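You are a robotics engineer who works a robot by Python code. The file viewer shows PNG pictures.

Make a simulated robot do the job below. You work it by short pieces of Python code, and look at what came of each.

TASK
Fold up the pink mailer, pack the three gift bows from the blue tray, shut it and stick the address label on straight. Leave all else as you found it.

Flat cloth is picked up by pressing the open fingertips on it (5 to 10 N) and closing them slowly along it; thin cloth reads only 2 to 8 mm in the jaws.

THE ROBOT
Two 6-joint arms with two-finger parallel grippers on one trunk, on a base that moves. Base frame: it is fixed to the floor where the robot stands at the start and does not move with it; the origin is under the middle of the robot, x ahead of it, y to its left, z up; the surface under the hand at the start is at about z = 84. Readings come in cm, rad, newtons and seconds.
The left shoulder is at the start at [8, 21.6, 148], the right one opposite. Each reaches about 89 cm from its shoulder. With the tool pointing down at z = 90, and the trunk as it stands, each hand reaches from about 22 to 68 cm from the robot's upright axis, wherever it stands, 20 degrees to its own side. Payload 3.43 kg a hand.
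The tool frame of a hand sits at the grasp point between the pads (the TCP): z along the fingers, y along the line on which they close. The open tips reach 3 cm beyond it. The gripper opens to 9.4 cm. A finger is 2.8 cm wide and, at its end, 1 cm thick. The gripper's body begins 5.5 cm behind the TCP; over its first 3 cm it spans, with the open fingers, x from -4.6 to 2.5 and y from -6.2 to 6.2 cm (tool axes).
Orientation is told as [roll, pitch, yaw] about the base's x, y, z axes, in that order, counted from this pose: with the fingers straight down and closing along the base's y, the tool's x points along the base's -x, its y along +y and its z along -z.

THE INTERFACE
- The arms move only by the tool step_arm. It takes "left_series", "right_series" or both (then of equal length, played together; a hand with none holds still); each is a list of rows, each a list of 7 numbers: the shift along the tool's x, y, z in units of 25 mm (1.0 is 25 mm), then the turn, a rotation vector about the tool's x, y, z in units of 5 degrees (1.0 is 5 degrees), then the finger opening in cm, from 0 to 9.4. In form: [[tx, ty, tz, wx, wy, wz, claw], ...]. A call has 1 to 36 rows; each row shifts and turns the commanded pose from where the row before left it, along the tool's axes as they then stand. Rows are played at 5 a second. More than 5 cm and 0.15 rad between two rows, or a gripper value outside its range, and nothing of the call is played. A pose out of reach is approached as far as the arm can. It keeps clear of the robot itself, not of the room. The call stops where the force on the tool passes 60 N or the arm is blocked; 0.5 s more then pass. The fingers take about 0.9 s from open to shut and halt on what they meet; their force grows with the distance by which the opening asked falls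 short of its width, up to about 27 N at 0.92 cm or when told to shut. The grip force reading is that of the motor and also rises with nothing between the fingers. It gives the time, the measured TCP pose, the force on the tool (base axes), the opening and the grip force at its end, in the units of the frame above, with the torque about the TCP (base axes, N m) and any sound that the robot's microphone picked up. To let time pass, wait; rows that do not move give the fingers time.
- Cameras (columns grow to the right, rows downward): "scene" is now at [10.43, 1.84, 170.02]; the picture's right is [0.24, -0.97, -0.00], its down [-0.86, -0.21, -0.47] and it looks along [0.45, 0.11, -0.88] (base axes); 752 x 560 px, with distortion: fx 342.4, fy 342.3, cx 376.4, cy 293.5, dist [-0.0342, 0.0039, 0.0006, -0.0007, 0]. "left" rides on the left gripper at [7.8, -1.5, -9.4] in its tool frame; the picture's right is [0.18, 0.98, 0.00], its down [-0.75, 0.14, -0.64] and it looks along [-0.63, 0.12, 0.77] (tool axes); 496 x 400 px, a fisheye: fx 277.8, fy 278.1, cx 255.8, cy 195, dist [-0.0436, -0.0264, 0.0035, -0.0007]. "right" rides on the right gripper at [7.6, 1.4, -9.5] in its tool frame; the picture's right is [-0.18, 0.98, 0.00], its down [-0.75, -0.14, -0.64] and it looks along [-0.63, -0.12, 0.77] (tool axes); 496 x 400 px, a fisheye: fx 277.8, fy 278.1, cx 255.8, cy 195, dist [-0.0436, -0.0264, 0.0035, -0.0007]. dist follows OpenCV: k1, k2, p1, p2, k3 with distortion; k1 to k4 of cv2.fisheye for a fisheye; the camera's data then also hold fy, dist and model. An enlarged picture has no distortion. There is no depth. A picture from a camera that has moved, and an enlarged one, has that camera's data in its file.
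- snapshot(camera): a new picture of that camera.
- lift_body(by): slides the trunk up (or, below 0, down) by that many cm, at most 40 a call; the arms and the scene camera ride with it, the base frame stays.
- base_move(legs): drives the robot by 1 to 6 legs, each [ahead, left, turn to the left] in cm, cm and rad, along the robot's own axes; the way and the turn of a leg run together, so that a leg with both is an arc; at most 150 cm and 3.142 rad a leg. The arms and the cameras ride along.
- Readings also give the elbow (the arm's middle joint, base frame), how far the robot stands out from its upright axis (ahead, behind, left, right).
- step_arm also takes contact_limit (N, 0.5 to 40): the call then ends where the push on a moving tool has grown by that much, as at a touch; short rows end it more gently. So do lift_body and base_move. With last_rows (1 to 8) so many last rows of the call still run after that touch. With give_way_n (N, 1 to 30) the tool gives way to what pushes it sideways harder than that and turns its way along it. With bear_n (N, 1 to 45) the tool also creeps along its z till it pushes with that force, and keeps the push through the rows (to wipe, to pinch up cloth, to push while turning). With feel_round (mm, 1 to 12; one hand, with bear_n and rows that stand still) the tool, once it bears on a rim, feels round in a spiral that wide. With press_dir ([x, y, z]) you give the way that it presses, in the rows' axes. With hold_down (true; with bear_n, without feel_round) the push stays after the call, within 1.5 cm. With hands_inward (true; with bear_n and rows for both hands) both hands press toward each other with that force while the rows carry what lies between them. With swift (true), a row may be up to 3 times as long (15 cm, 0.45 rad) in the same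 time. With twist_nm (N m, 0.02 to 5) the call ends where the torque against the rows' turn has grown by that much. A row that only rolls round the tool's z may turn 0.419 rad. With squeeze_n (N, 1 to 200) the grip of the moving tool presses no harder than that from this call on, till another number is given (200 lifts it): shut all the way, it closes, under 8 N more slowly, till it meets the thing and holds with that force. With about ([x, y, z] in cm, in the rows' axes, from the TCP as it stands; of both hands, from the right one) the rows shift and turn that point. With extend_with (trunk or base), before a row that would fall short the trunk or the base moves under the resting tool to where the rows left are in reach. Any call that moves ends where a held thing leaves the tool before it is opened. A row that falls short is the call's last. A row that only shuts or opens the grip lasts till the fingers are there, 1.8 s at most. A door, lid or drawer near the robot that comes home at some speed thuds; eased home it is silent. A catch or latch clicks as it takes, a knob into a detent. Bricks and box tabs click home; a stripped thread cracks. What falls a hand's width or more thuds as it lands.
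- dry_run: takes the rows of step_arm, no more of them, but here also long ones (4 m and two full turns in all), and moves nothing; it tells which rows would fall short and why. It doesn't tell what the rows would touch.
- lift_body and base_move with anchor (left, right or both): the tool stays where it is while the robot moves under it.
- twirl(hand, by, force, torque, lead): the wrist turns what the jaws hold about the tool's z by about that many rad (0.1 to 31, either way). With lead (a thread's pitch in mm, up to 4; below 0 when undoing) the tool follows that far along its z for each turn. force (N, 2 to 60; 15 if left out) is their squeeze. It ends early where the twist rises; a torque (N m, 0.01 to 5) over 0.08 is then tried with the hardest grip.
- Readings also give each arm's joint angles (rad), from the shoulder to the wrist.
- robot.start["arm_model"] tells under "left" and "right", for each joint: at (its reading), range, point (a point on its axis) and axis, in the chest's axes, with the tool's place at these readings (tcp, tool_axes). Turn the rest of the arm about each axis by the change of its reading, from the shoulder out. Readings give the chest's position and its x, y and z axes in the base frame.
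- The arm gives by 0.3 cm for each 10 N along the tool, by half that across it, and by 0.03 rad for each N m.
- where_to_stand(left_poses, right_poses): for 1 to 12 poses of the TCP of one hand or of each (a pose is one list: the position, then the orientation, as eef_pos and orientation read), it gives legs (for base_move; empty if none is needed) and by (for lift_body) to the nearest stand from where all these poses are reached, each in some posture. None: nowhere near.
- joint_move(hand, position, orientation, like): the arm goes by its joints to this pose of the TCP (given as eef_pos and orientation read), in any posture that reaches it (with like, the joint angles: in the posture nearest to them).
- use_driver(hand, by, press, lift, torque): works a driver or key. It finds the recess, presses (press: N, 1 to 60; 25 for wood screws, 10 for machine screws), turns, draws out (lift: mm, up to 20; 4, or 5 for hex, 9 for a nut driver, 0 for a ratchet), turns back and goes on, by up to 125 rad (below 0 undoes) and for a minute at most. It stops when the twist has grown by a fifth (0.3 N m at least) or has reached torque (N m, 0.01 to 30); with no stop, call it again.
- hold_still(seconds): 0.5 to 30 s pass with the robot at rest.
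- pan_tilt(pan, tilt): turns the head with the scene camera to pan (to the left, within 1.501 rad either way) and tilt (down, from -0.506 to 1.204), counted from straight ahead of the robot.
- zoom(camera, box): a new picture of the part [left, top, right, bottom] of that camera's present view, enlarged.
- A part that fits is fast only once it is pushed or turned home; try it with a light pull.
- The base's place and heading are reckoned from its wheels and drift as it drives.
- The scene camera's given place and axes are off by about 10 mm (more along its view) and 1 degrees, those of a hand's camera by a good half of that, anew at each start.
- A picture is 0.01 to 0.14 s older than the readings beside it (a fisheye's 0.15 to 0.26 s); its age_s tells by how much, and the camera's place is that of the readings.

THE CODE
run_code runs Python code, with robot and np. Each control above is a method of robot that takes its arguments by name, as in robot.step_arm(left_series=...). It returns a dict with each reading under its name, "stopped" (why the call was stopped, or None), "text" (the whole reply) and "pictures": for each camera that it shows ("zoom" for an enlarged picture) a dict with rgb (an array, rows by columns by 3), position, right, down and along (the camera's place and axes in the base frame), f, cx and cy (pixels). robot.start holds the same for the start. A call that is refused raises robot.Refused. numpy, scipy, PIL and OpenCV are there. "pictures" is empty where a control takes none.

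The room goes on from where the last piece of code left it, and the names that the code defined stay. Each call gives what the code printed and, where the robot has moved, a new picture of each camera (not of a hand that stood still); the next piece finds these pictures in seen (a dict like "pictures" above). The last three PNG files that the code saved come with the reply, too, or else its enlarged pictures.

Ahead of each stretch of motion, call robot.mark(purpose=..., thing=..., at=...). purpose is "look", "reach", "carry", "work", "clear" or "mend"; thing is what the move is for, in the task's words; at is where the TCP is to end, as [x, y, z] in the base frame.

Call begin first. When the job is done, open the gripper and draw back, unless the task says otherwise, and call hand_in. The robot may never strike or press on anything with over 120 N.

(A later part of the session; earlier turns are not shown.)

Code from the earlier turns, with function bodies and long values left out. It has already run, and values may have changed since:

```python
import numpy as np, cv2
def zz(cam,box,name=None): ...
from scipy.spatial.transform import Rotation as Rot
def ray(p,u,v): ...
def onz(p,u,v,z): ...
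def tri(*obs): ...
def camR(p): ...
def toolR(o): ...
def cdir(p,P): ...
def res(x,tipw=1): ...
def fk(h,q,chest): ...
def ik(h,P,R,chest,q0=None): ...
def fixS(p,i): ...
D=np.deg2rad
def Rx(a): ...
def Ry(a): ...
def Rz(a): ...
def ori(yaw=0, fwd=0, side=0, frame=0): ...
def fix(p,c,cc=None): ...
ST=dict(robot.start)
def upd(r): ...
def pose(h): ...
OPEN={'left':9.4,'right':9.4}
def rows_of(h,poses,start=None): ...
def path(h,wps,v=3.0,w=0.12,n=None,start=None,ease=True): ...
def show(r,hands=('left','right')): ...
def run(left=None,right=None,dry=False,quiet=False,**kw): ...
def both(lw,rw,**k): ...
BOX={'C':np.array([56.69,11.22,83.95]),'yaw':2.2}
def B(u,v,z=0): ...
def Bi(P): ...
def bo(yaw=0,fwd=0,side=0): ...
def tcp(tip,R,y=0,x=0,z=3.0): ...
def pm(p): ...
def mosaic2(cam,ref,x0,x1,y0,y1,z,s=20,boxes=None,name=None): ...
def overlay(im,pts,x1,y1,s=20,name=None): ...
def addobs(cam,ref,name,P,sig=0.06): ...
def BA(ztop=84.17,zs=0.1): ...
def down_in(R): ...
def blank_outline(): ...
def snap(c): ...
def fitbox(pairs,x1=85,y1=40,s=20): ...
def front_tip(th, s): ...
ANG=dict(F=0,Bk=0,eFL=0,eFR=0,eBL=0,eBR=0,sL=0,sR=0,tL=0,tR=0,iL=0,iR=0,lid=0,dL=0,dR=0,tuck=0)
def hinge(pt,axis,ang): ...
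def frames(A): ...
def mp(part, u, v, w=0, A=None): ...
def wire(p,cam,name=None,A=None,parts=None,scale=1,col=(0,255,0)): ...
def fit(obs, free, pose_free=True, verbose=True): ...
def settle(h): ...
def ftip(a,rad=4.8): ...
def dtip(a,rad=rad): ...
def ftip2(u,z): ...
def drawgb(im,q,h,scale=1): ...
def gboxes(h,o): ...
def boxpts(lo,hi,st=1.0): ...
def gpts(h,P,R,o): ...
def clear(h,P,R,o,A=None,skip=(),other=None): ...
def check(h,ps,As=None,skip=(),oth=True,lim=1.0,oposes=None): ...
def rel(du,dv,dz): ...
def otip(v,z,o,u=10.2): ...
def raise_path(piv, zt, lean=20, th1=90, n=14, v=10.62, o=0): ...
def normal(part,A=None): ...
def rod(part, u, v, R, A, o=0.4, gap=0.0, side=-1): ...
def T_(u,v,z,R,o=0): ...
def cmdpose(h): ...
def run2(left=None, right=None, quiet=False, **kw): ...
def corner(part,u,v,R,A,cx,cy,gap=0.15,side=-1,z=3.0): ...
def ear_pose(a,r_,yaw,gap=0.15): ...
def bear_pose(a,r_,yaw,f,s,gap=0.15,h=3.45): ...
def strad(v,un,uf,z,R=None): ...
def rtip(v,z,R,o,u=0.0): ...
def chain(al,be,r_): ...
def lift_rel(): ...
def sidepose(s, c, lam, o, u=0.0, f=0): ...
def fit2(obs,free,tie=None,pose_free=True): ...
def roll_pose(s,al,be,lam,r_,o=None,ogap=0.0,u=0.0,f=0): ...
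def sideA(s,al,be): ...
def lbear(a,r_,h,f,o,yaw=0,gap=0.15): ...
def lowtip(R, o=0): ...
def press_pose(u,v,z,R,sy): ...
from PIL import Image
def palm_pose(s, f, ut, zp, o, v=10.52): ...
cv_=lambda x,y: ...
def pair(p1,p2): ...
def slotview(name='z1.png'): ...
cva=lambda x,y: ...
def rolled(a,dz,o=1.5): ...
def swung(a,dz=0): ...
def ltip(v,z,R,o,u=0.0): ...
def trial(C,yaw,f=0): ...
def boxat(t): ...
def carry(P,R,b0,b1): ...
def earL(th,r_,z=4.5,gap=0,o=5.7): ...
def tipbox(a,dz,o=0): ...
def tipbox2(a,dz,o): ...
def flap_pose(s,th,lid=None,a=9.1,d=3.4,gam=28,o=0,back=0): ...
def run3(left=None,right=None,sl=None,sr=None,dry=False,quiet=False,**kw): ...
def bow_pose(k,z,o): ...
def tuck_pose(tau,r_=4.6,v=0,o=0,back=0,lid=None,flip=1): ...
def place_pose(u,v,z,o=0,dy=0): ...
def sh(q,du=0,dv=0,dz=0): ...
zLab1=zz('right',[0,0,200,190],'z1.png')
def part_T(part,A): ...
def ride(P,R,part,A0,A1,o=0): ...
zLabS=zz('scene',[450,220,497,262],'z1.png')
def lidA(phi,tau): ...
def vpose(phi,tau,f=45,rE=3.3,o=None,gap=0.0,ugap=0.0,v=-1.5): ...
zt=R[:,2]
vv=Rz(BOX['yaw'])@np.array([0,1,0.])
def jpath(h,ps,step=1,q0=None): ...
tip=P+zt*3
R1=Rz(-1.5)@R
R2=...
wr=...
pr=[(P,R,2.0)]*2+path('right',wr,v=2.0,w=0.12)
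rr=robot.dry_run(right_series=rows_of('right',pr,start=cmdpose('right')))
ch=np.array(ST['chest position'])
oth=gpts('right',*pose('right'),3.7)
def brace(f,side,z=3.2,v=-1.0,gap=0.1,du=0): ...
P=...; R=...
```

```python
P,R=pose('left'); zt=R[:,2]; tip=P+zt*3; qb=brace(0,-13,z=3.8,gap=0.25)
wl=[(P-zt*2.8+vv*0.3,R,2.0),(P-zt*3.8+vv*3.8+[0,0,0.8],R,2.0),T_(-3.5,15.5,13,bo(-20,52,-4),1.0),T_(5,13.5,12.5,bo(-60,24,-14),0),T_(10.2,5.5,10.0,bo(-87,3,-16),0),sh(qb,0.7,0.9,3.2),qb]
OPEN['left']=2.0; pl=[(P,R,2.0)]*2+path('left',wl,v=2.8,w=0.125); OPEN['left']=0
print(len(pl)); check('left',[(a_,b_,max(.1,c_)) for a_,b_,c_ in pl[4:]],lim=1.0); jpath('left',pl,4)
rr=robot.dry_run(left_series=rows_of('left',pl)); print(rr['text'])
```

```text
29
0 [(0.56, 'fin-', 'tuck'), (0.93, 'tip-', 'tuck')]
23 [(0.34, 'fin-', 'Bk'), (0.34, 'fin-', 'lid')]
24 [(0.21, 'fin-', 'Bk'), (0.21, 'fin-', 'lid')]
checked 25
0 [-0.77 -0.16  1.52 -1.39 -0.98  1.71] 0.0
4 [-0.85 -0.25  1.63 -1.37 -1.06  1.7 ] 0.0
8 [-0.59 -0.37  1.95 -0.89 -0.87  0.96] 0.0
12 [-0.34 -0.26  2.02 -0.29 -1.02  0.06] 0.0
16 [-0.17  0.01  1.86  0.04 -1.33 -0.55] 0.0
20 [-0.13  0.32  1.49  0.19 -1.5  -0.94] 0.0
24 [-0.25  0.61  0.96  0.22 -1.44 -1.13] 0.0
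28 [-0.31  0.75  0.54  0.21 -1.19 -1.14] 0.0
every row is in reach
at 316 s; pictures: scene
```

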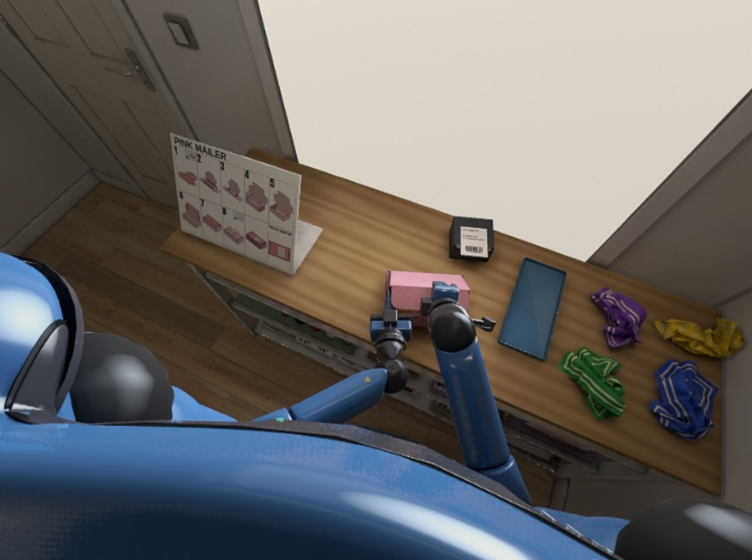

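```python
robot.mark(purpose='reach',thing='back wall of the pink mailer, to brace it',at=pl[-1][0].round(1).tolist())
r=run(left=pl)
pR=settle('right'); pL=settle('left'); print(pose('left')[0]-pl[-1][0])
wire(pR,'right','z1.png',scale=2); wire(pL,'left','z2.png',scale=2); zs=zz('scene',[350,215,520,350]); wire(zs,'scene','z3.png',scale=1.3);
```

```text
stopped: None | clock 322.7 | chest z 147.03
left [62.9, -0.64, 90.91] [  0.1 -13.2 -79.6] F [-0.2, -0.5, -1.1] T [0.01, -0.01, -0.01] w 0.0 g 21.6
right [48.07, -4.06, 102.84] [-44.6  -0.2 100.4] F [1.5, 0.9, 0.0] T [-0.02, 0.01, 0.01] w 3.68 g 0.1
  > left joints allow a turn about the tool's z of: [1.745, -4.014]
  > stops so far: 1, the hardest at 72 N
[ 0.10417    -0.02117561  0.06988981]
at 323 s; pictures: scene, left, z1.png, z2.png, z3.png
```

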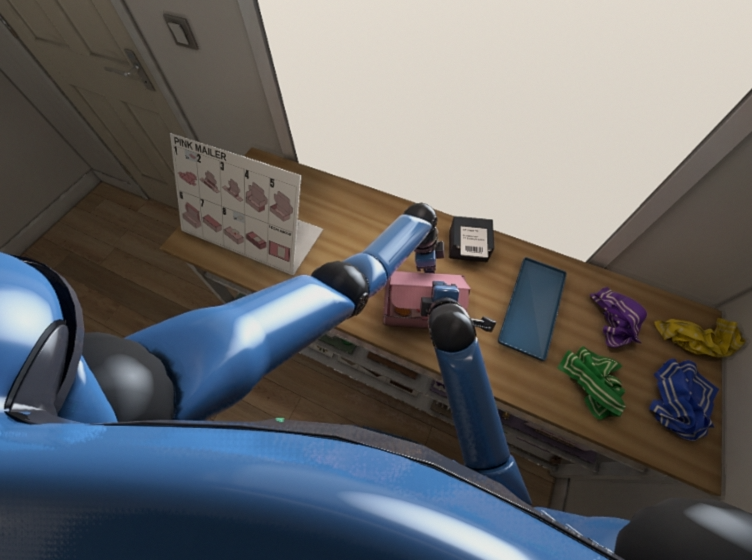

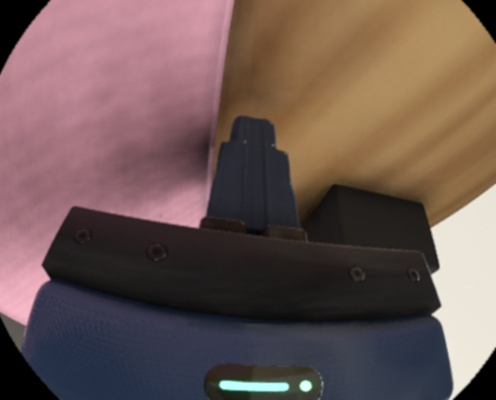

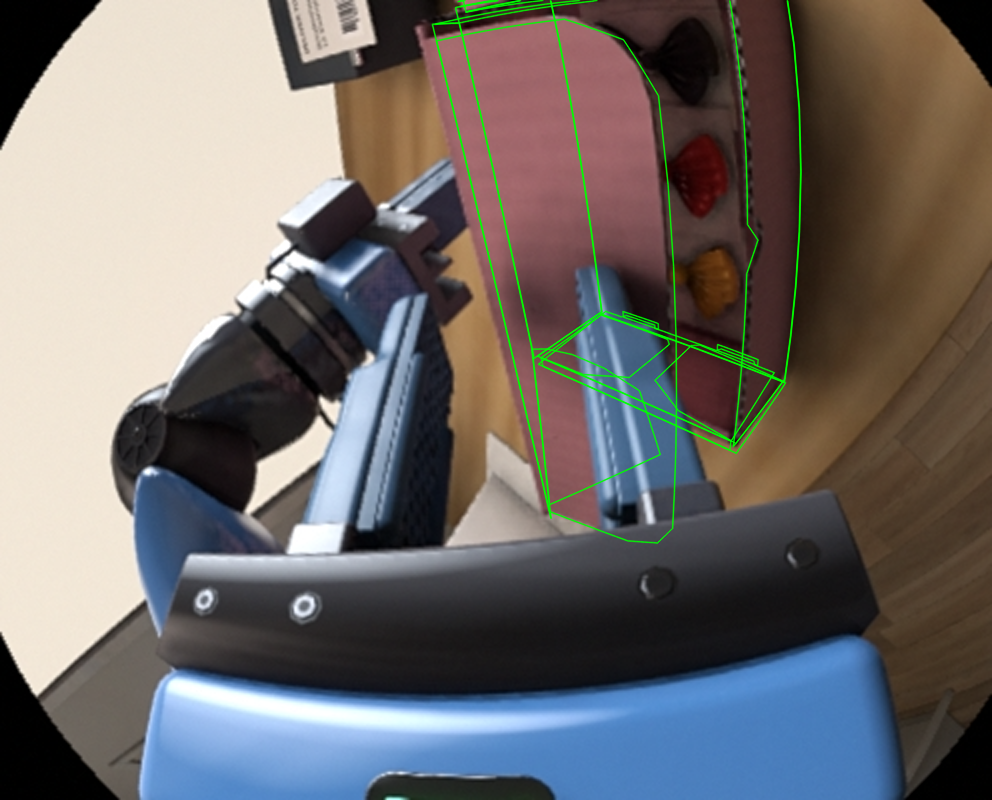

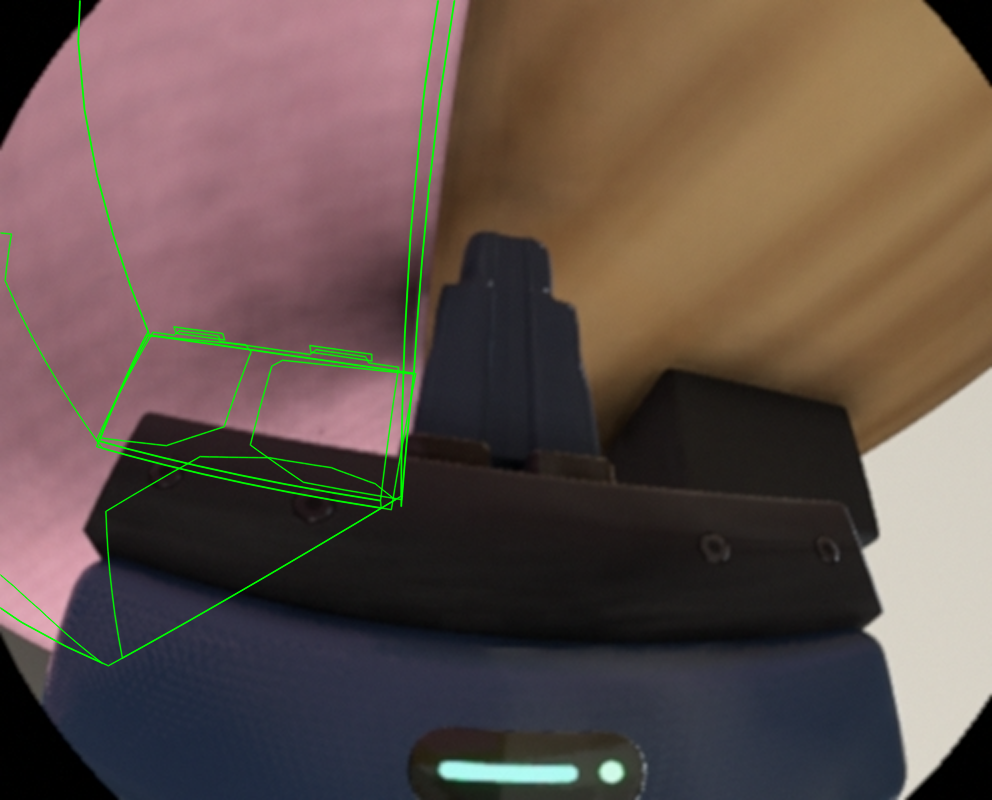

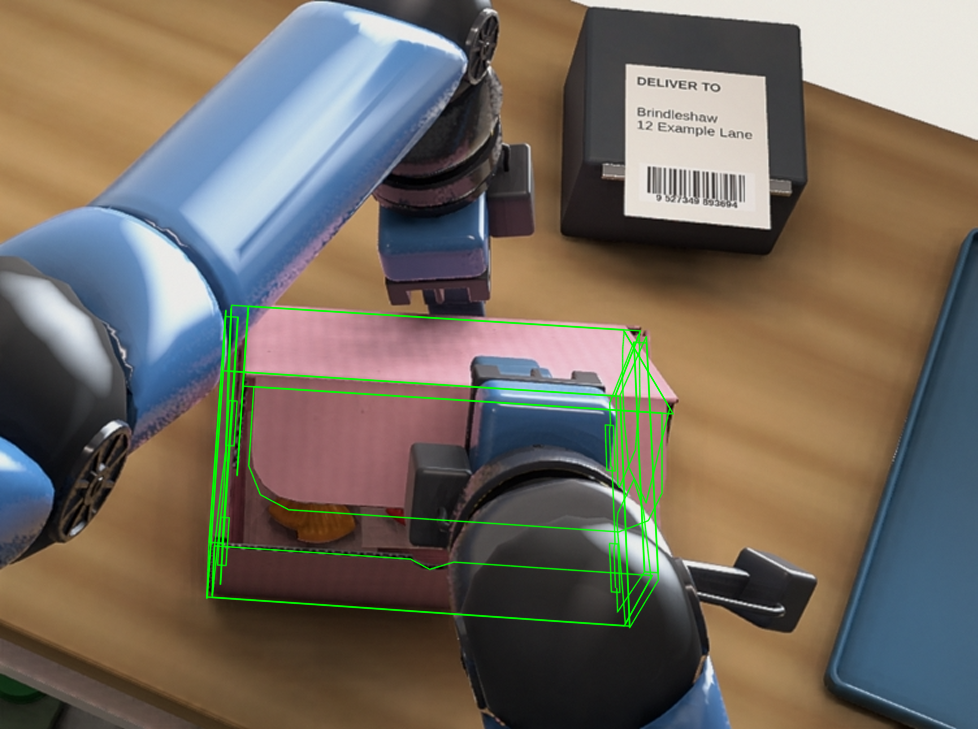

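```python
BOX['C']=BOX['C']+Rz(BOX['yaw'])@np.array([0.22,0,0])
specV=[(44,60),(43,76),(40,95),(35,107),(31,109)]
for ph,ta in specV+[(26,109),(22,104)]: print(ph,ta,vpose(ph,ta,rE=3.6)[1])
ps=path('right',[vpose(ph,ta,rE=3.6,o=3.8)[0] for ph,ta in specV],v=0.55); print(len(ps))
robot.mark(purpose='work',thing='tuck flap of the pink mailer',at=ps[-1][0].round(1).tolist())
r=run(right=ps,contact_limit=14)
pR=settle('right'); ANG.update(lidA(31,109))
zr=zz('right',[180,0,420,260]); wire(zr,'right','z1.png',scale=2); zs=zz('scene',[370,250,490,345]); wire(zs,'scene','z3.png',scale=1.3);
```

```text
44 60 {'oz': np.float64(3.1), 'E': array([-5.86, 14.74]), 'E2': array([-3.67, 16.93]), 'ru': -2.19, 'tip': array([-7.62, 13.9 ])}
43 76 {'oz': np.float64(3.59), 'E': array([-5.53, 13.4 ]), 'E2': array([-2.99, 15.94]), 'ru': -1.01, 'tip': array([-7.13, 12.21])}
40 95 {'oz': np.float64(3.76), 'E': array([-4.99, 11.77]), 'E2': array([-2.33, 14.43]), 'ru': 0.49, 'tip': array([-6.14, 10.13])}
35 107 {'oz': np.float64(3.69), 'E': array([-4.75, 10.35]), 'E2': array([-2.14, 12.96]), 'ru': 1.55, 'tip': array([-5.37,  8.45])}
31 109 {'oz': np.float64(3.71), 'E': array([-4.88,  9.48]), 'E2': array([-2.26, 12.11]), 'ru': 1.93, 'tip': array([-5.3 ,  7.52])}
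26 109 {'oz': np.float64(3.81), 'E': array([-5.11,  8.42]), 'E2': array([-2.42, 11.11]), 'ru': 2.27, 'tip': array([-5.36,  6.43])}
22 104 {'oz': np.float64(4.0), 'E': array([-5.54,  7.6 ]), 'E2': array([-2.72, 10.43]), 'ru': 2.29, 'tip': array([-5.82,  5.62])}
14
stopped: None | clock 325.9 | chest z 147.03
left [62.91, -0.64, 90.96] [  0.2 -13.2 -79.7] F [1.8, 0.4, 1.7] T [0.03, 0.03, -0.01] w 0.0 g 21.0
right [48.8, -3.85, 97.13] [-45.   -0.2 100.9] F [-1.8, -1.2, 3.1] T [-0.01, 0.1, 0.02] w 3.74 g 0.1
  > right joints allow a turn about the tool's z of: [4.189, -1.745]
  > stops so far: 1, the hardest at 72 N
at 326 s; pictures: scene, right, z1.png, z3.png
```

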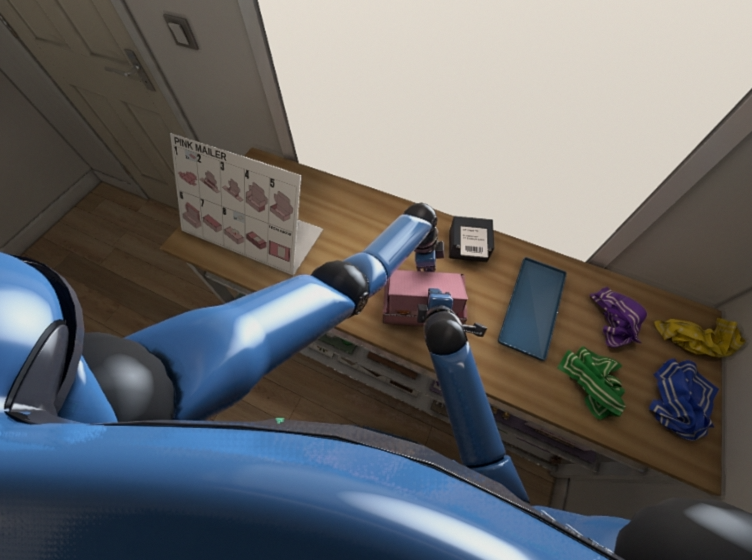

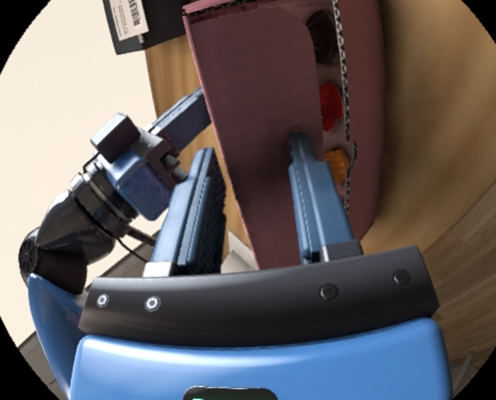

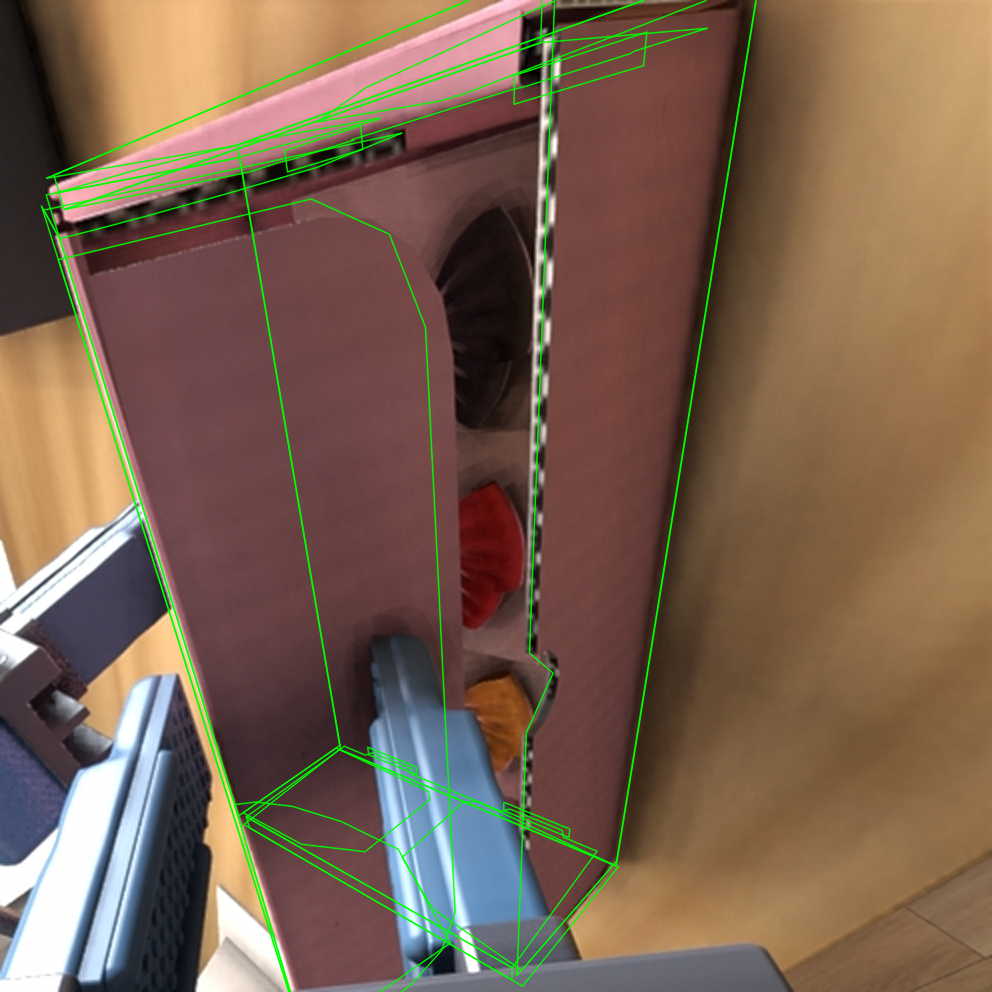

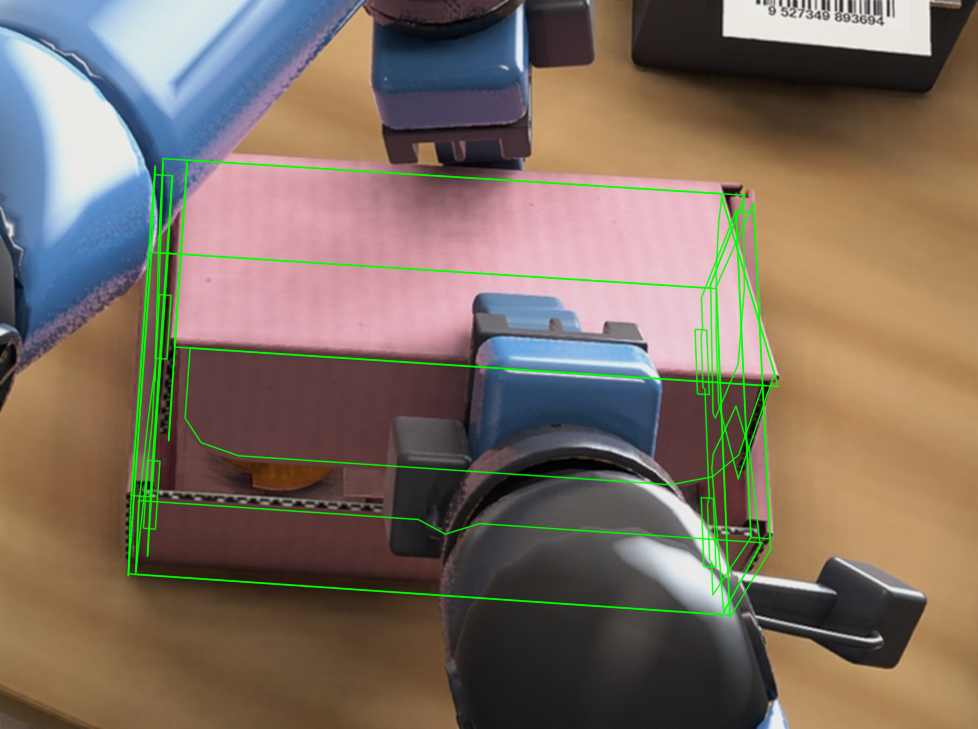

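```python
def edge_uz(*obs):
    A_=[];b_=[]
    for q,x,y in obs:
        o,d=ray(q,x,y); o=Bi(o); d=Rz(-BOX['yaw'])@d; n_=np.array([d[2],-d[0]]); n_/=np.linalg.norm(n_); A_.append(n_); b_.append(n_@o[[0,2]])
    return np.linalg.lstsq(np.array(A_),np.array(b_),rcond=None)[0].round(2)
qr_=fix(zr,'right'); qs_=fix(zs,'scene')
print('tip',edge_uz((qr_,459/2,500/2),(qs_,330/1.3,467/1.3)),'F inner',edge_uz((qr_,532/2,500/2),(qs_,330/1.3,501/1.3)),'crease',edge_uz((qr_,150/2,520/2),(qs_,330/1.3,353/1.3)))
for nm,px,z in(('F inner',(532/2,500/2),6.28),('F outer',(547/2,500/2),6.28)): print(nm,Bi(onz(qr_,*px,84.16+z)).round(2))
for z in(7.0,7.4,7.8): print('tip',Bi(onz(qr_,459/2,500/2,84.16+z)).round(2))
P,R=pose('right'); print('E',Bi(P+R@[0,ST['right_width']/2,3]).round(2),'E2',Bi(P+R@[0,-ST['right_width']/2,3]).round(2),Bi(qr_['position']).round(1))
```

```text
tip [-4.69  6.  ] F inner [-4.69  3.11] crease [-3.67 12.61]
F inner [-6.49 -4.24  6.28]
F outer [-6.79 -4.26  6.28]
tip [-5.39 -4.39  7.  ]
tip [-5.67 -4.56  7.4 ]
tip [-5.95 -4.72  7.8 ]
E [-5.08 -1.33  9.65] E2 [-2.43 -1.32 12.29] [-13.4  -9.1  18.5]
at 326 s; pictures: none, as the robot has not moved
```

```python
def upress(phi,f,o,ru=2.0,v=-1.5,dn=0):
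    H=np.array([7.3,6.28]); U=H+(12.98-ru)*np.array([-np.cos(D(phi)),np.sin(D(phi))])+(0.15+dn)*np.array([np.sin(D(phi)),np.cos(D(phi))])
    R=bo(90,f,0); return (B(U[0],v,U[1])-R@np.array([0,-o/2,3]),R,o)
print(Bi(vpose(22,104,rE=3.6,o=3.9)[0][0]),Bi(upress(21.5,45,3.9,2.1)[0]))
wp=[vpose(26,109,rE=3.6,o=3.8)[0],vpose(22.5,105,rE=3.6,o=3.9)[0],upress(16.5,34,4.2,2.1),upress(10,23,4.8,2.1),upress(4,17,5,2.1),upress(-1.3,15,5,2.1)]
ps=path('right',wp,v=0.55,w=0.06); print(len(ps))
robot.mark(purpose='work',thing='lid of the pink mailer',at=ps[-1][0].round(1).tolist())
r=run(right=ps+[ps[-1]],contact_limit=14)
pR=settle('right'); pL=settle('left'); ANG.update(lidA(-1,90))
P,R=pose('right'); print('E2',Bi(P+R@[0,-ST['right_width']/2,3]).round(2))
wire(pR,'right','z1.png',scale=2); Image.fromarray(pL['rgb']).resize((992,800),Image.BICUBIC).save('z2.png'); zs=zz('scene',[370,250,490,345],'z3.png')
```

```text
[-6.28740614 -1.5        11.10313658] [-6.26814652 -1.5        11.1495581 ]
18
stopped: None | clock 329.9 | chest z 147.03
left [62.9, -0.64, 90.96] [  0.2 -13.2 -79.6] F [-0.6, 0.1, 0.9] T [-0.01, 0.05, -0.02] w 0.0 g 21.5
right [48.19, -4.03, 92.53] [-15.4   0.2 100.3] F [0.3, -1.0, 2.4] T [0.08, -0.09, 0.03] w 4.96 g 0.4
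  > right joints allow a turn about the tool's z of: [4.189, -1.571]
  > stops so far: 1, the hardest at 72 N
E2 [-3.24 -1.6   6.17]
at 330 s; pictures: scene, right, z1.png, z2.png, z3.png
```

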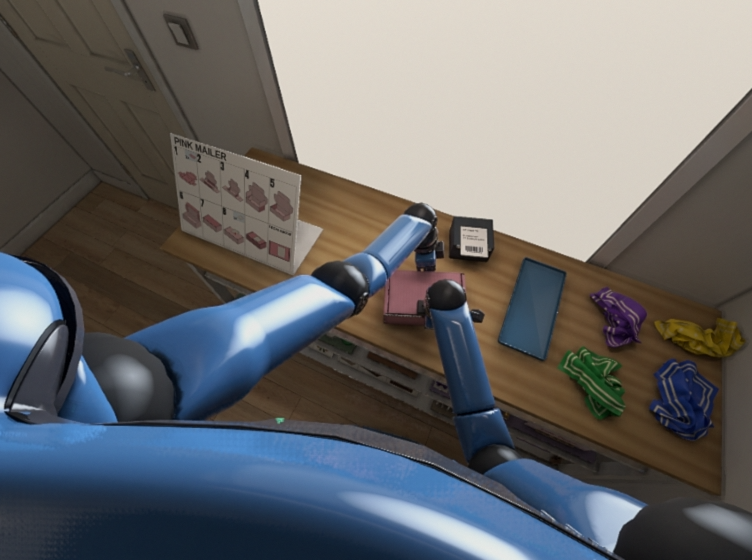

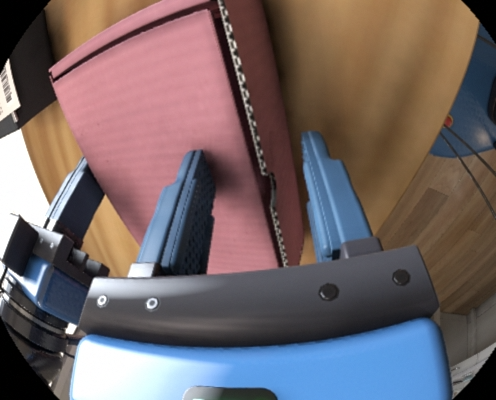

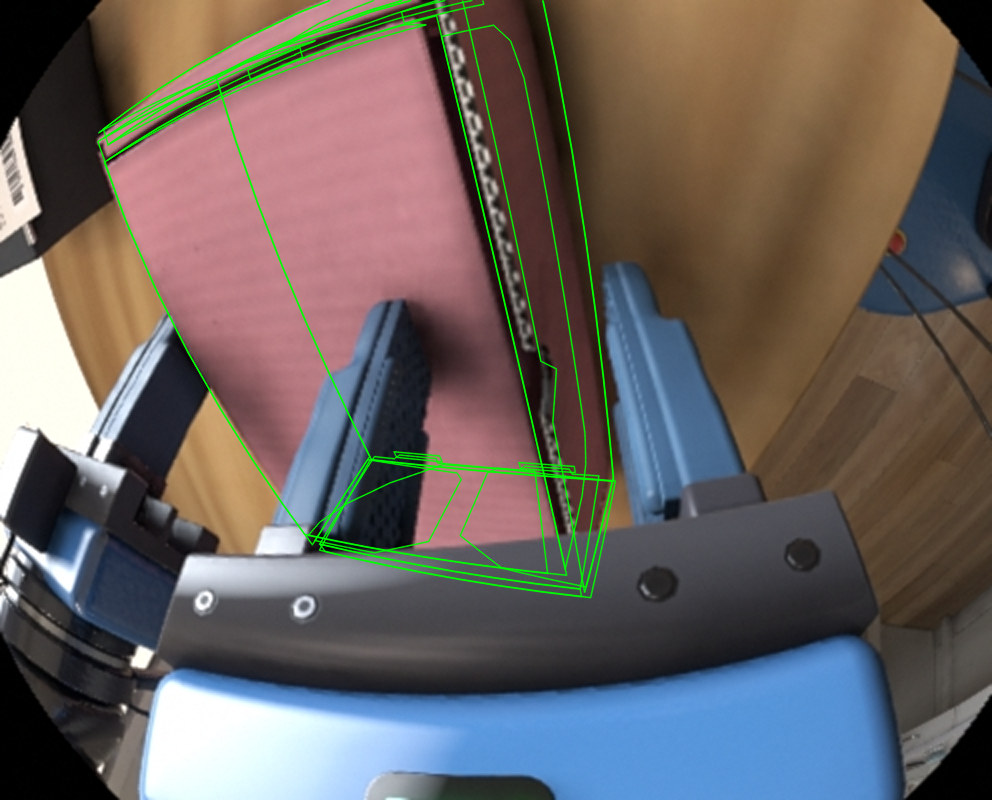

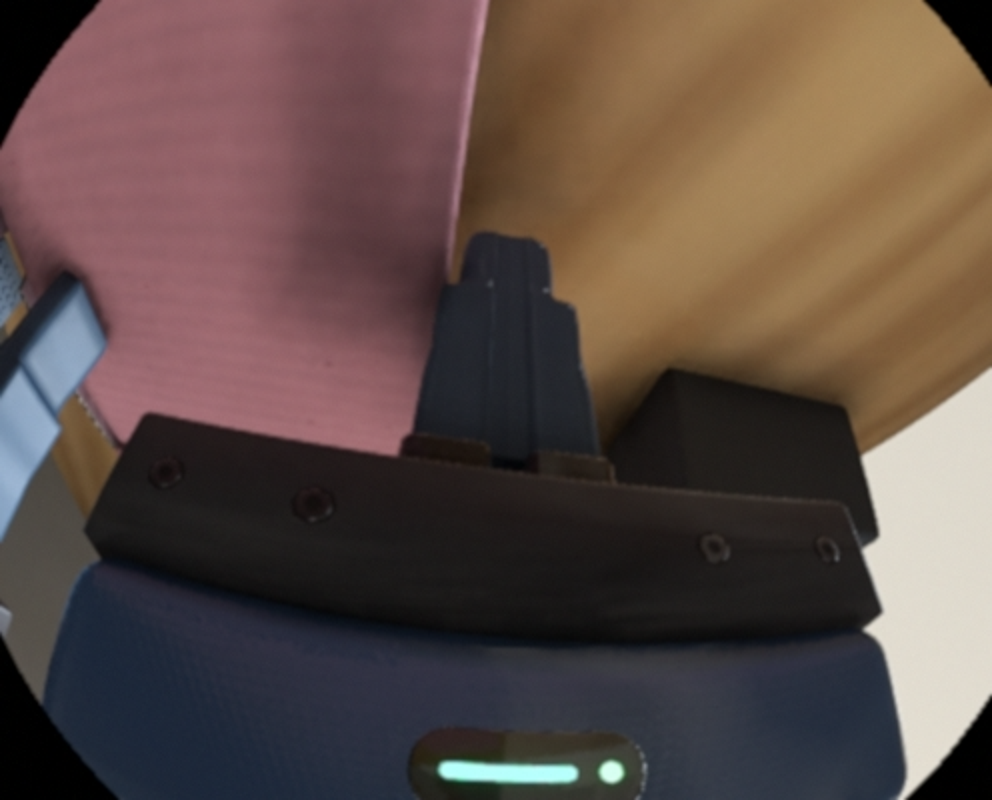

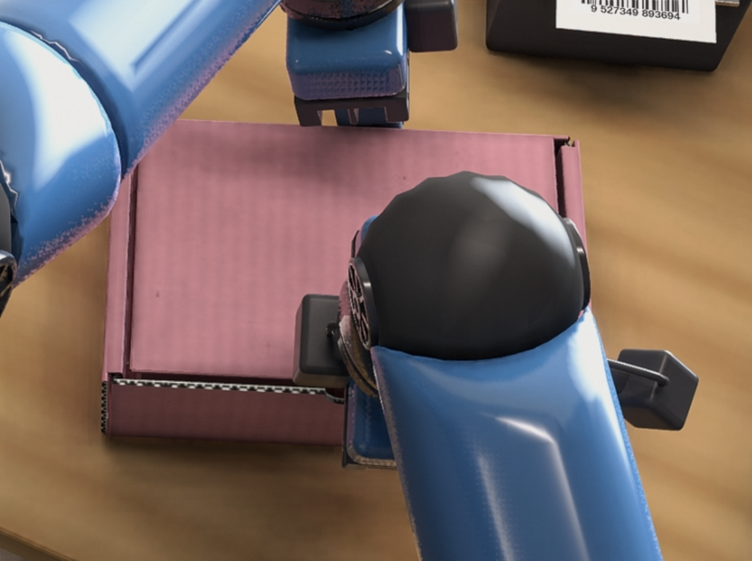

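```python
q1=fix(zLab1,'right'); q2=fix(zLabS,'scene'); LC={}
for nm,a_,b_ in[('TL',(338,457),(207,89)),('TR',(249,390),(550,121)),('BR',(402,352),(562,495)),('BL',(441,431),(203,462))]:
    X,e_=tri((q1,*a_),(q2,*b_)); LC[nm]=X; print(nm,X.round(2),e_)
for a_,b_ in(('TL','TR'),('BL','BR'),('BL','TL'),('BR','TR')):
    d=LC[b_]-LC[a_]; print(a_,b_,round(float(np.linalg.norm(d)),2),round(float(np.degrees(np.arctan2(d[1],d[0]))),1))
print('bar',tri((q1,351,341),(q2,613,408)),tri((q1,338,345),(q2,612,379)),'case',tri((q1,327,332),(q2,650,378)),tri((q1,333,264),(q2,562,560)))
Image.fromarray(cv2.resize(zLab1['rgb'][300:496,220:470],None,fx=4,fy=4,interpolation=cv2.INTER_CUBIC)).save('z1.png')
zc=zz('scene',[262,236,302,270],'z2.png'); zc2=zz('scene',[215,190,265,255],'z3.png')
```

```text
TL [78.73 -7.08 91.71] [0.01, 0.01]
TR [ 79.78 -14.59  91.69] [0.04, 0.04]
BR [ 69.93 -16.03  91.6 ] [0.06, 0.06]
BL [68.98 -8.52 91.45] [0.01, 0.01]
TL TR 7.58 -82.0
BL BR 7.57 -82.7
BL TL 9.87 8.4
BR TR 9.95 8.3
bar (array([ 72.51220889, -16.84293128,  91.51145506]), [0.06, 0.06]) (array([ 73.27053921, -16.72320337,  91.54417209]), [0.04, 0.04]) case (array([ 73.39889434, -17.4912478 ,  91.65879246]), [0.05, 0.05]) (array([ 73.60619603, -17.61132258,  84.39106943]), [0.08, 0.08])
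at 330 s; pictures: z1.png, z2.png, z3.png
```

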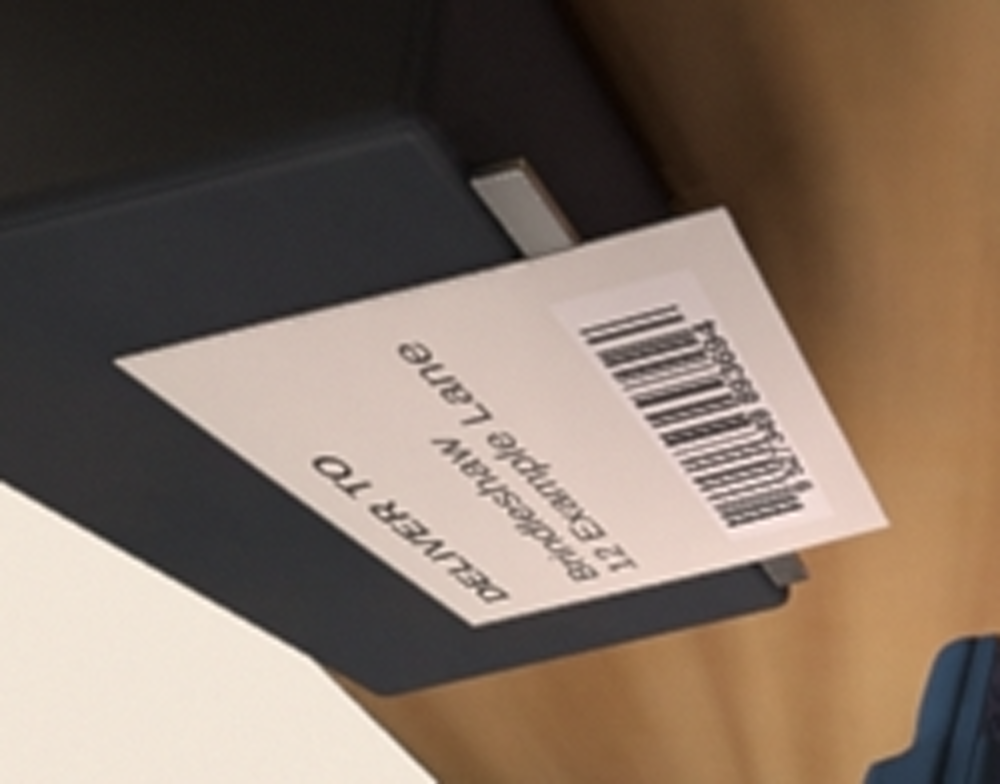

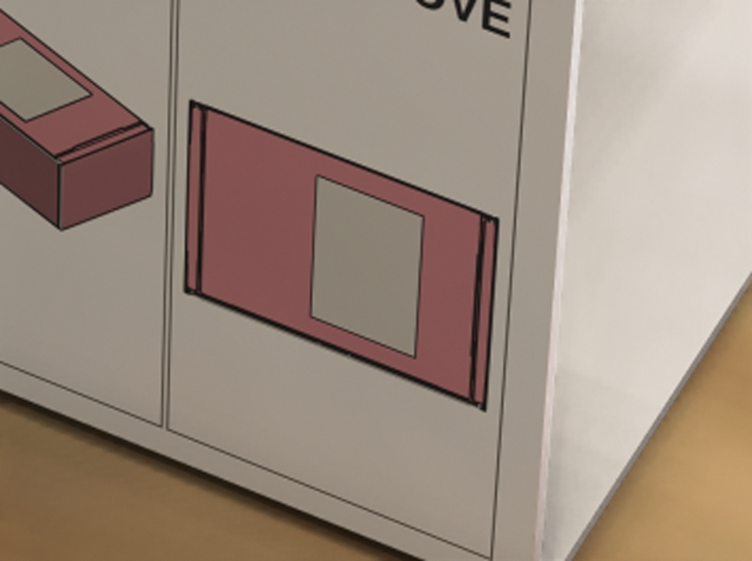

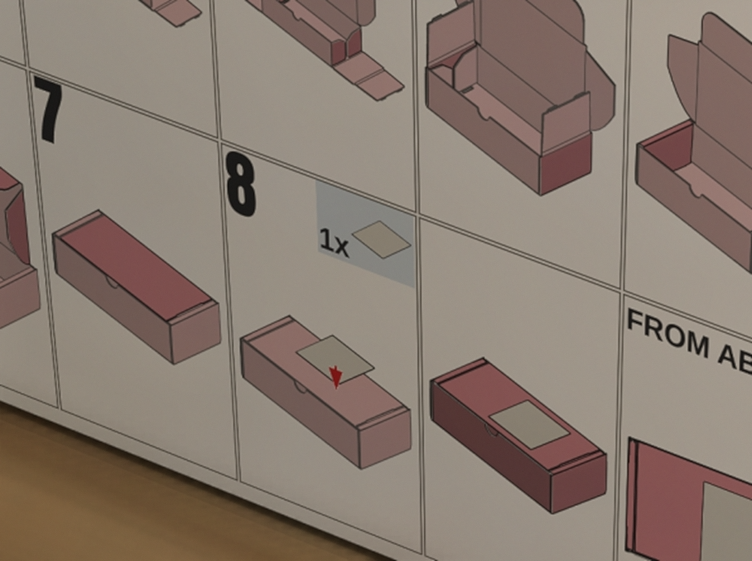

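```python
from PIL import Image
ps=snap('scene'); pl=snap('left'); pr=snap('right')
Image.fromarray(ps['rgb']).resize((1504,1120),Image.LANCZOS).save('s.png')
Image.fromarray(pl['rgb']).resize((992,800),Image.LANCZOS).save('l.png')
Image.fromarray(pr['rgb']).resize((992,800),Image.LANCZOS).save('r.png')
print(ST['head pan, tilt'], ST['chest position'], ST['trunk travel left (down, up)'])
print(ST['left_joint angles'], ST['right_joint angles'])
```

```text
[0.243, 1.084] [-0.03, 0.02, 147.03] [-80.2, 3.8]
[-0.314, 0.742, 0.0, 0.559, 0.215, -1.197, -1.143] [-0.445, 0.08, 0.0, 1.641, -0.073, -1.463, -1.309]
at 330 s; pictures: s.png, l.png, r.png
```

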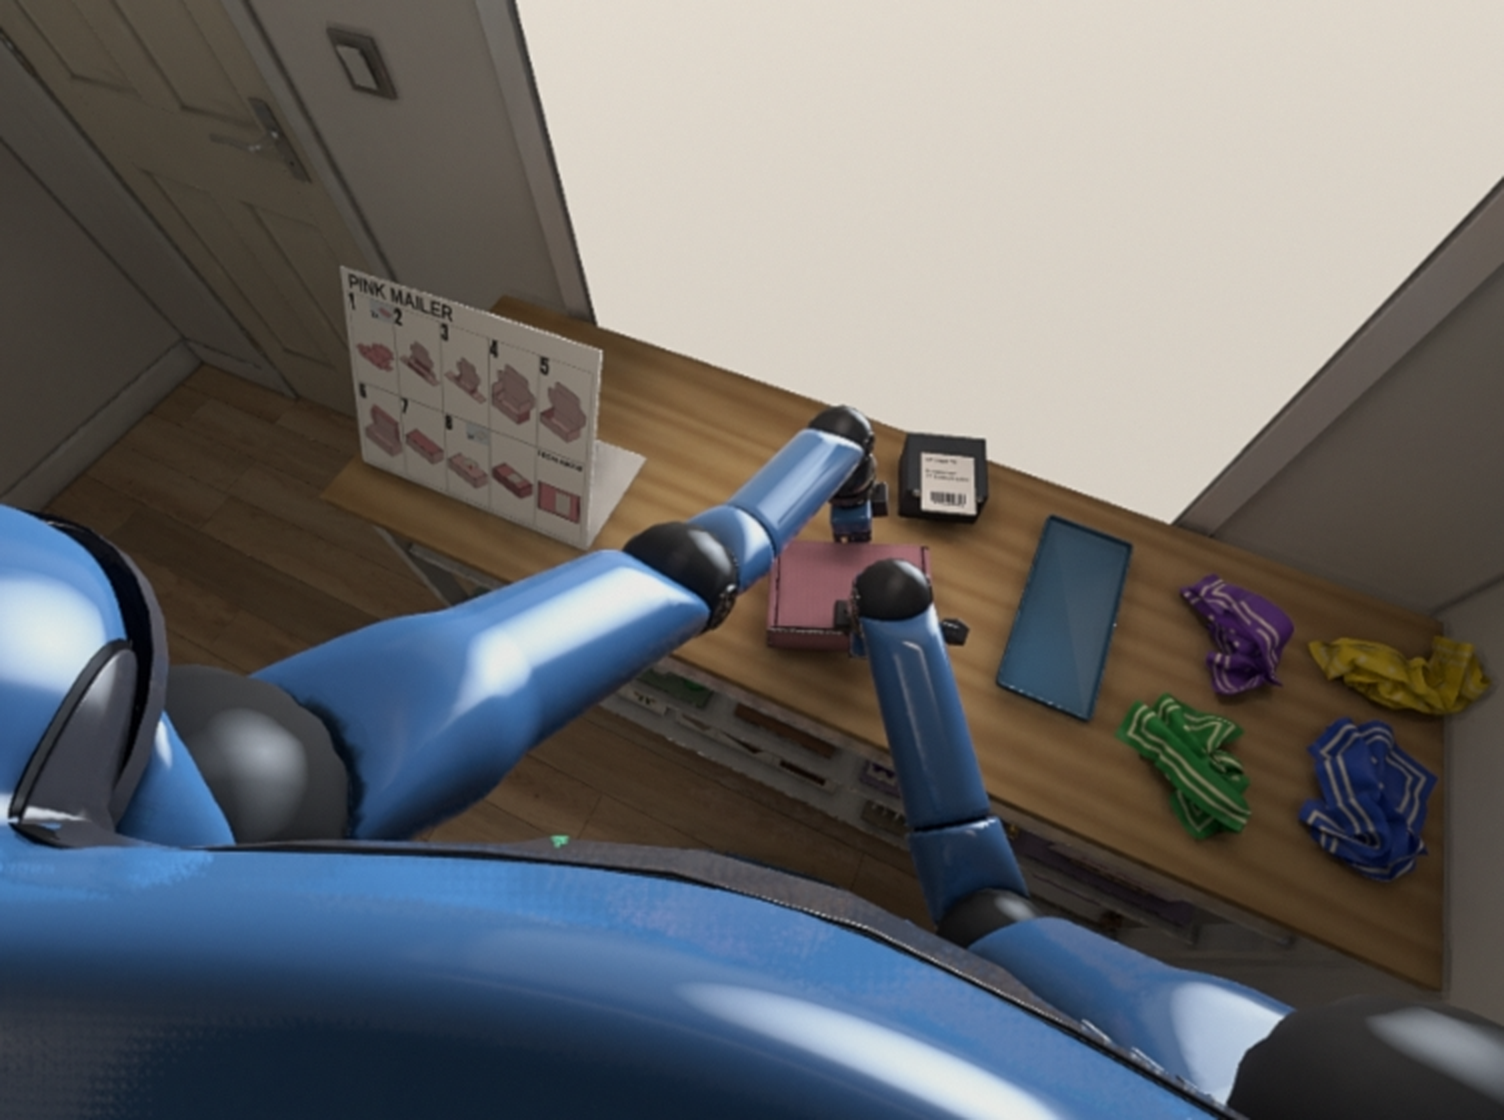

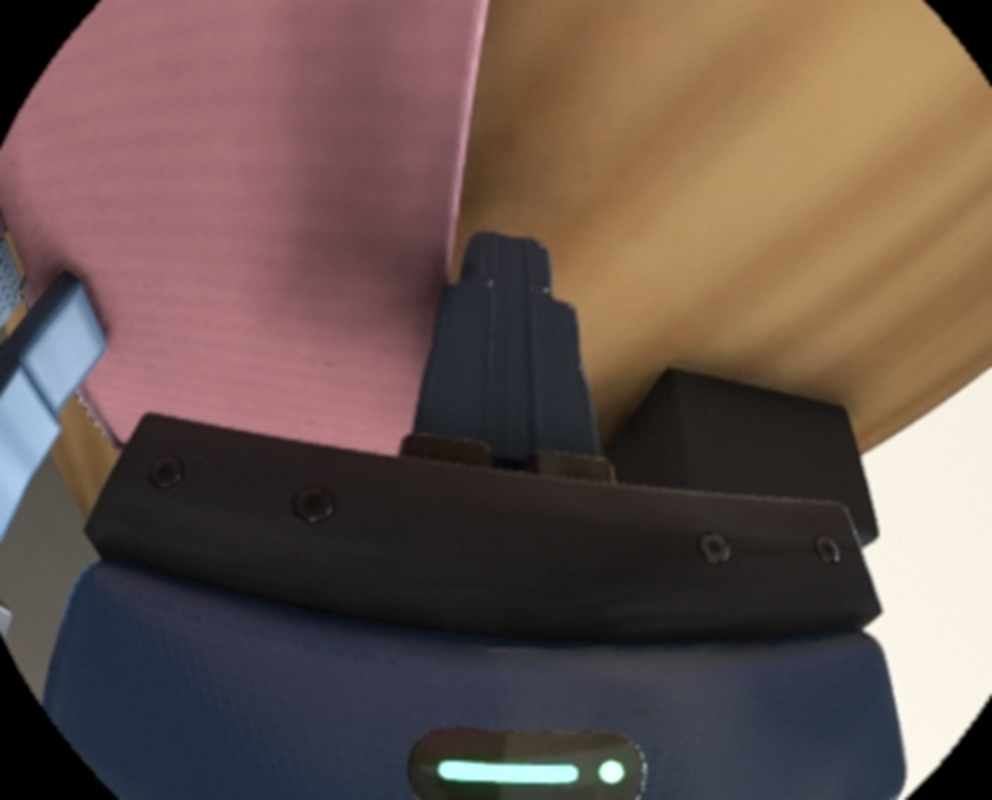

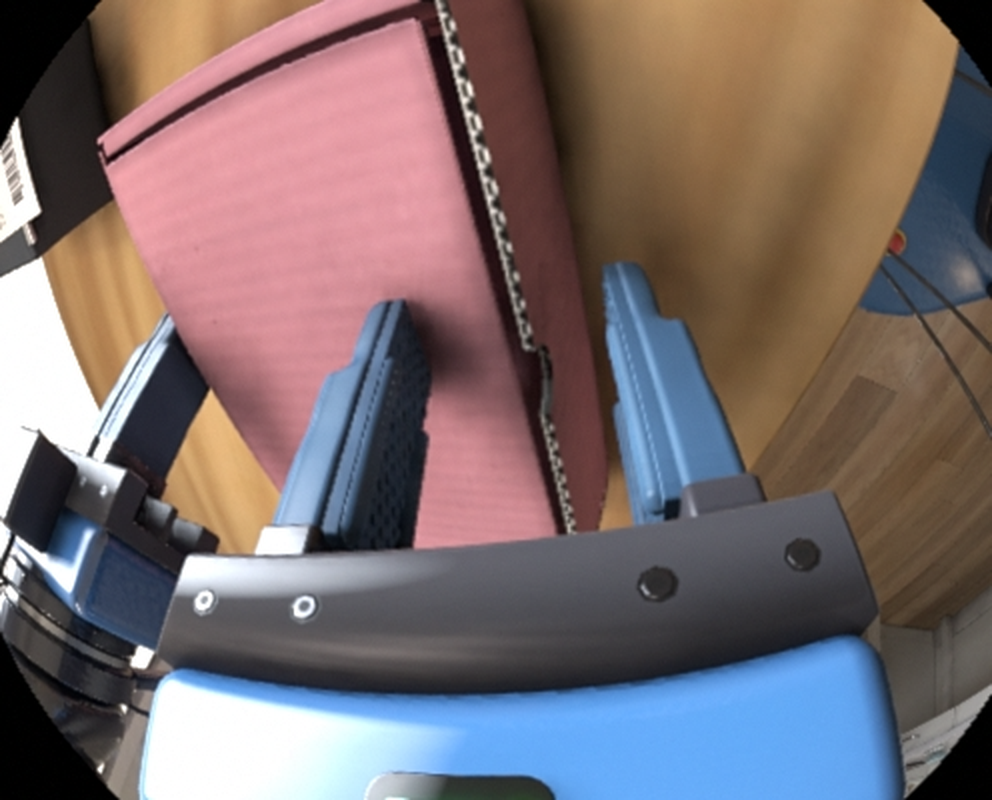

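```python
z1=zz('scene',[210,200,310,275],'z1.png')
z2=zz('scene',[425,200,515,275],'z2.png')
z3=zz('right',[0,10,100,150],'z3.png')
print(z1['rgb'].shape)
```

```text
(561, 752, 3)
at 330 s; pictures: z1.png, z2.png, z3.png
```

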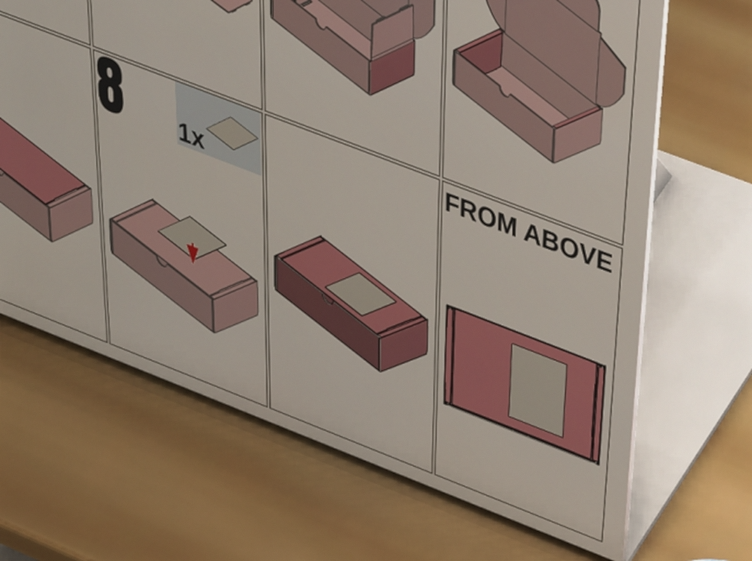

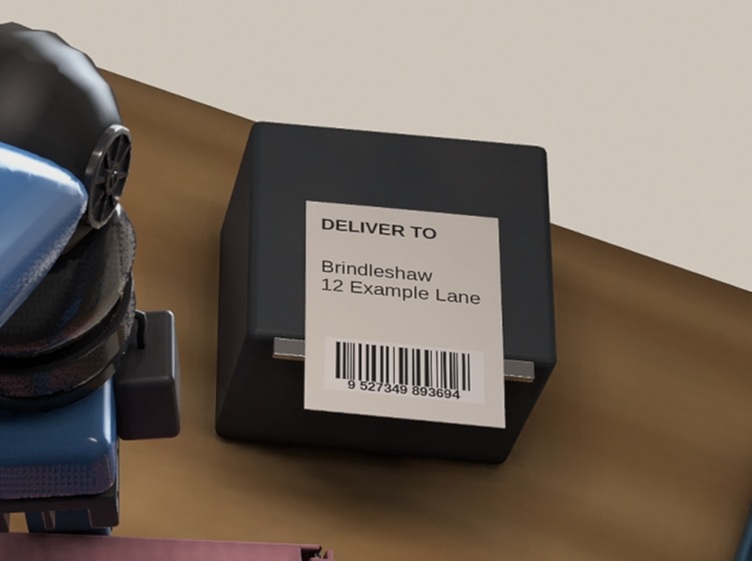

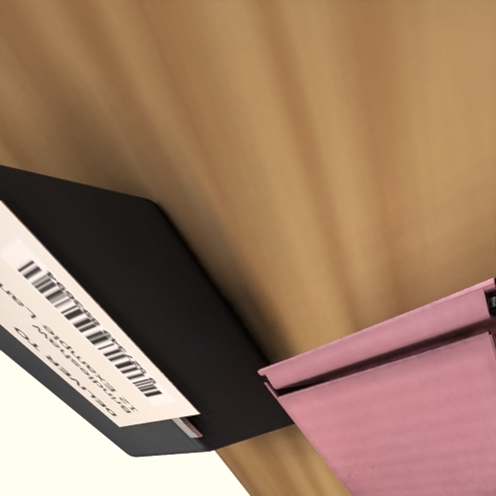

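```python
import cv2
src=np.array([(192,101),(498,218),(485,408),(186,292)],np.float32)
dst=np.array([(7.3,11),(7.3,-11),(-6.6,-11),(-6.6,11)],np.float32)
H=cv2.getPerspectiveTransform(src,dst)
lab=cv2.perspectiveTransform(np.array([[(318,176),(423,216),(415,357),(311,317)]],np.float32),H)[0]
print(lab.round(2),lab.mean(0))
am=robot.start['arm_model']['right']
print([ (j['range']) for j in am['joints']] if 'joints' in am else am)
q=fix(ps,'scene')
for nm,(a,b) in {'trayNL':(998,686),'trayFL':(1049,517),'trayFR':(1133,543),'trayNR':(1088,720)}.items():
    print(nm,onz(q,a/2,b/2,86).round(1))
```

```text
[[ 5.42  1.81]
 [ 5.43 -5.75]
 [-4.86 -5.78]
 [-4.88  1.84]] [ 0.2754073 -1.97386  ]
{'at': [-0.03037, 0.392, 0.0, 1.51931, 0.0, -1.91131, 0.03037], 'range': [[-1.8675, 1.8675], [-1.15192, 2.16421], [0.0, 0.0], [0.03491, 2.56563], [-2.86234, 2.86234], [-2.00713, 2.00713], [-3.00197, 3.00197]], 'point': [[7.95, -21.56, 10.21], [7.96, -21.56, 0.02], [12.11, -21.44, -10.02], [25.23, -21.04, -32.05], [36.04, -20.71, -32.14], [56.38, -20.1, -24.92], [56.38, -20.1, -31.92]], 'axis': [[0.0003, 0.0, -1.0], [0.0303, -0.9995, 0.0], [0.0, 0.0, 0.0], [0.0303, -0.9995, 0.0], [0.942, 0.0285, 0.3343], [0.0303, -0.9995, 0.0001], [0.0003, -0.0001, -1.0]], 'slides': [False, False, False, False, False, False, False], 'tcp': [56.39, -20.1, -45.42], 'tool_axes': [[-1.0, 0.0001, -0.0003], [0.0001, 1.0, -0.0001], [0.0003, -0.0001, -1.0]]}
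trayNL [ 47.6 -23.2  86. ]
trayFL [ 76.6 -28.   86. ]
trayFR [ 75.2 -40.5  86. ]
trayNR [ 46.  -35.1  86. ]
at 330 s; pictures: none, as the robot has not moved
```

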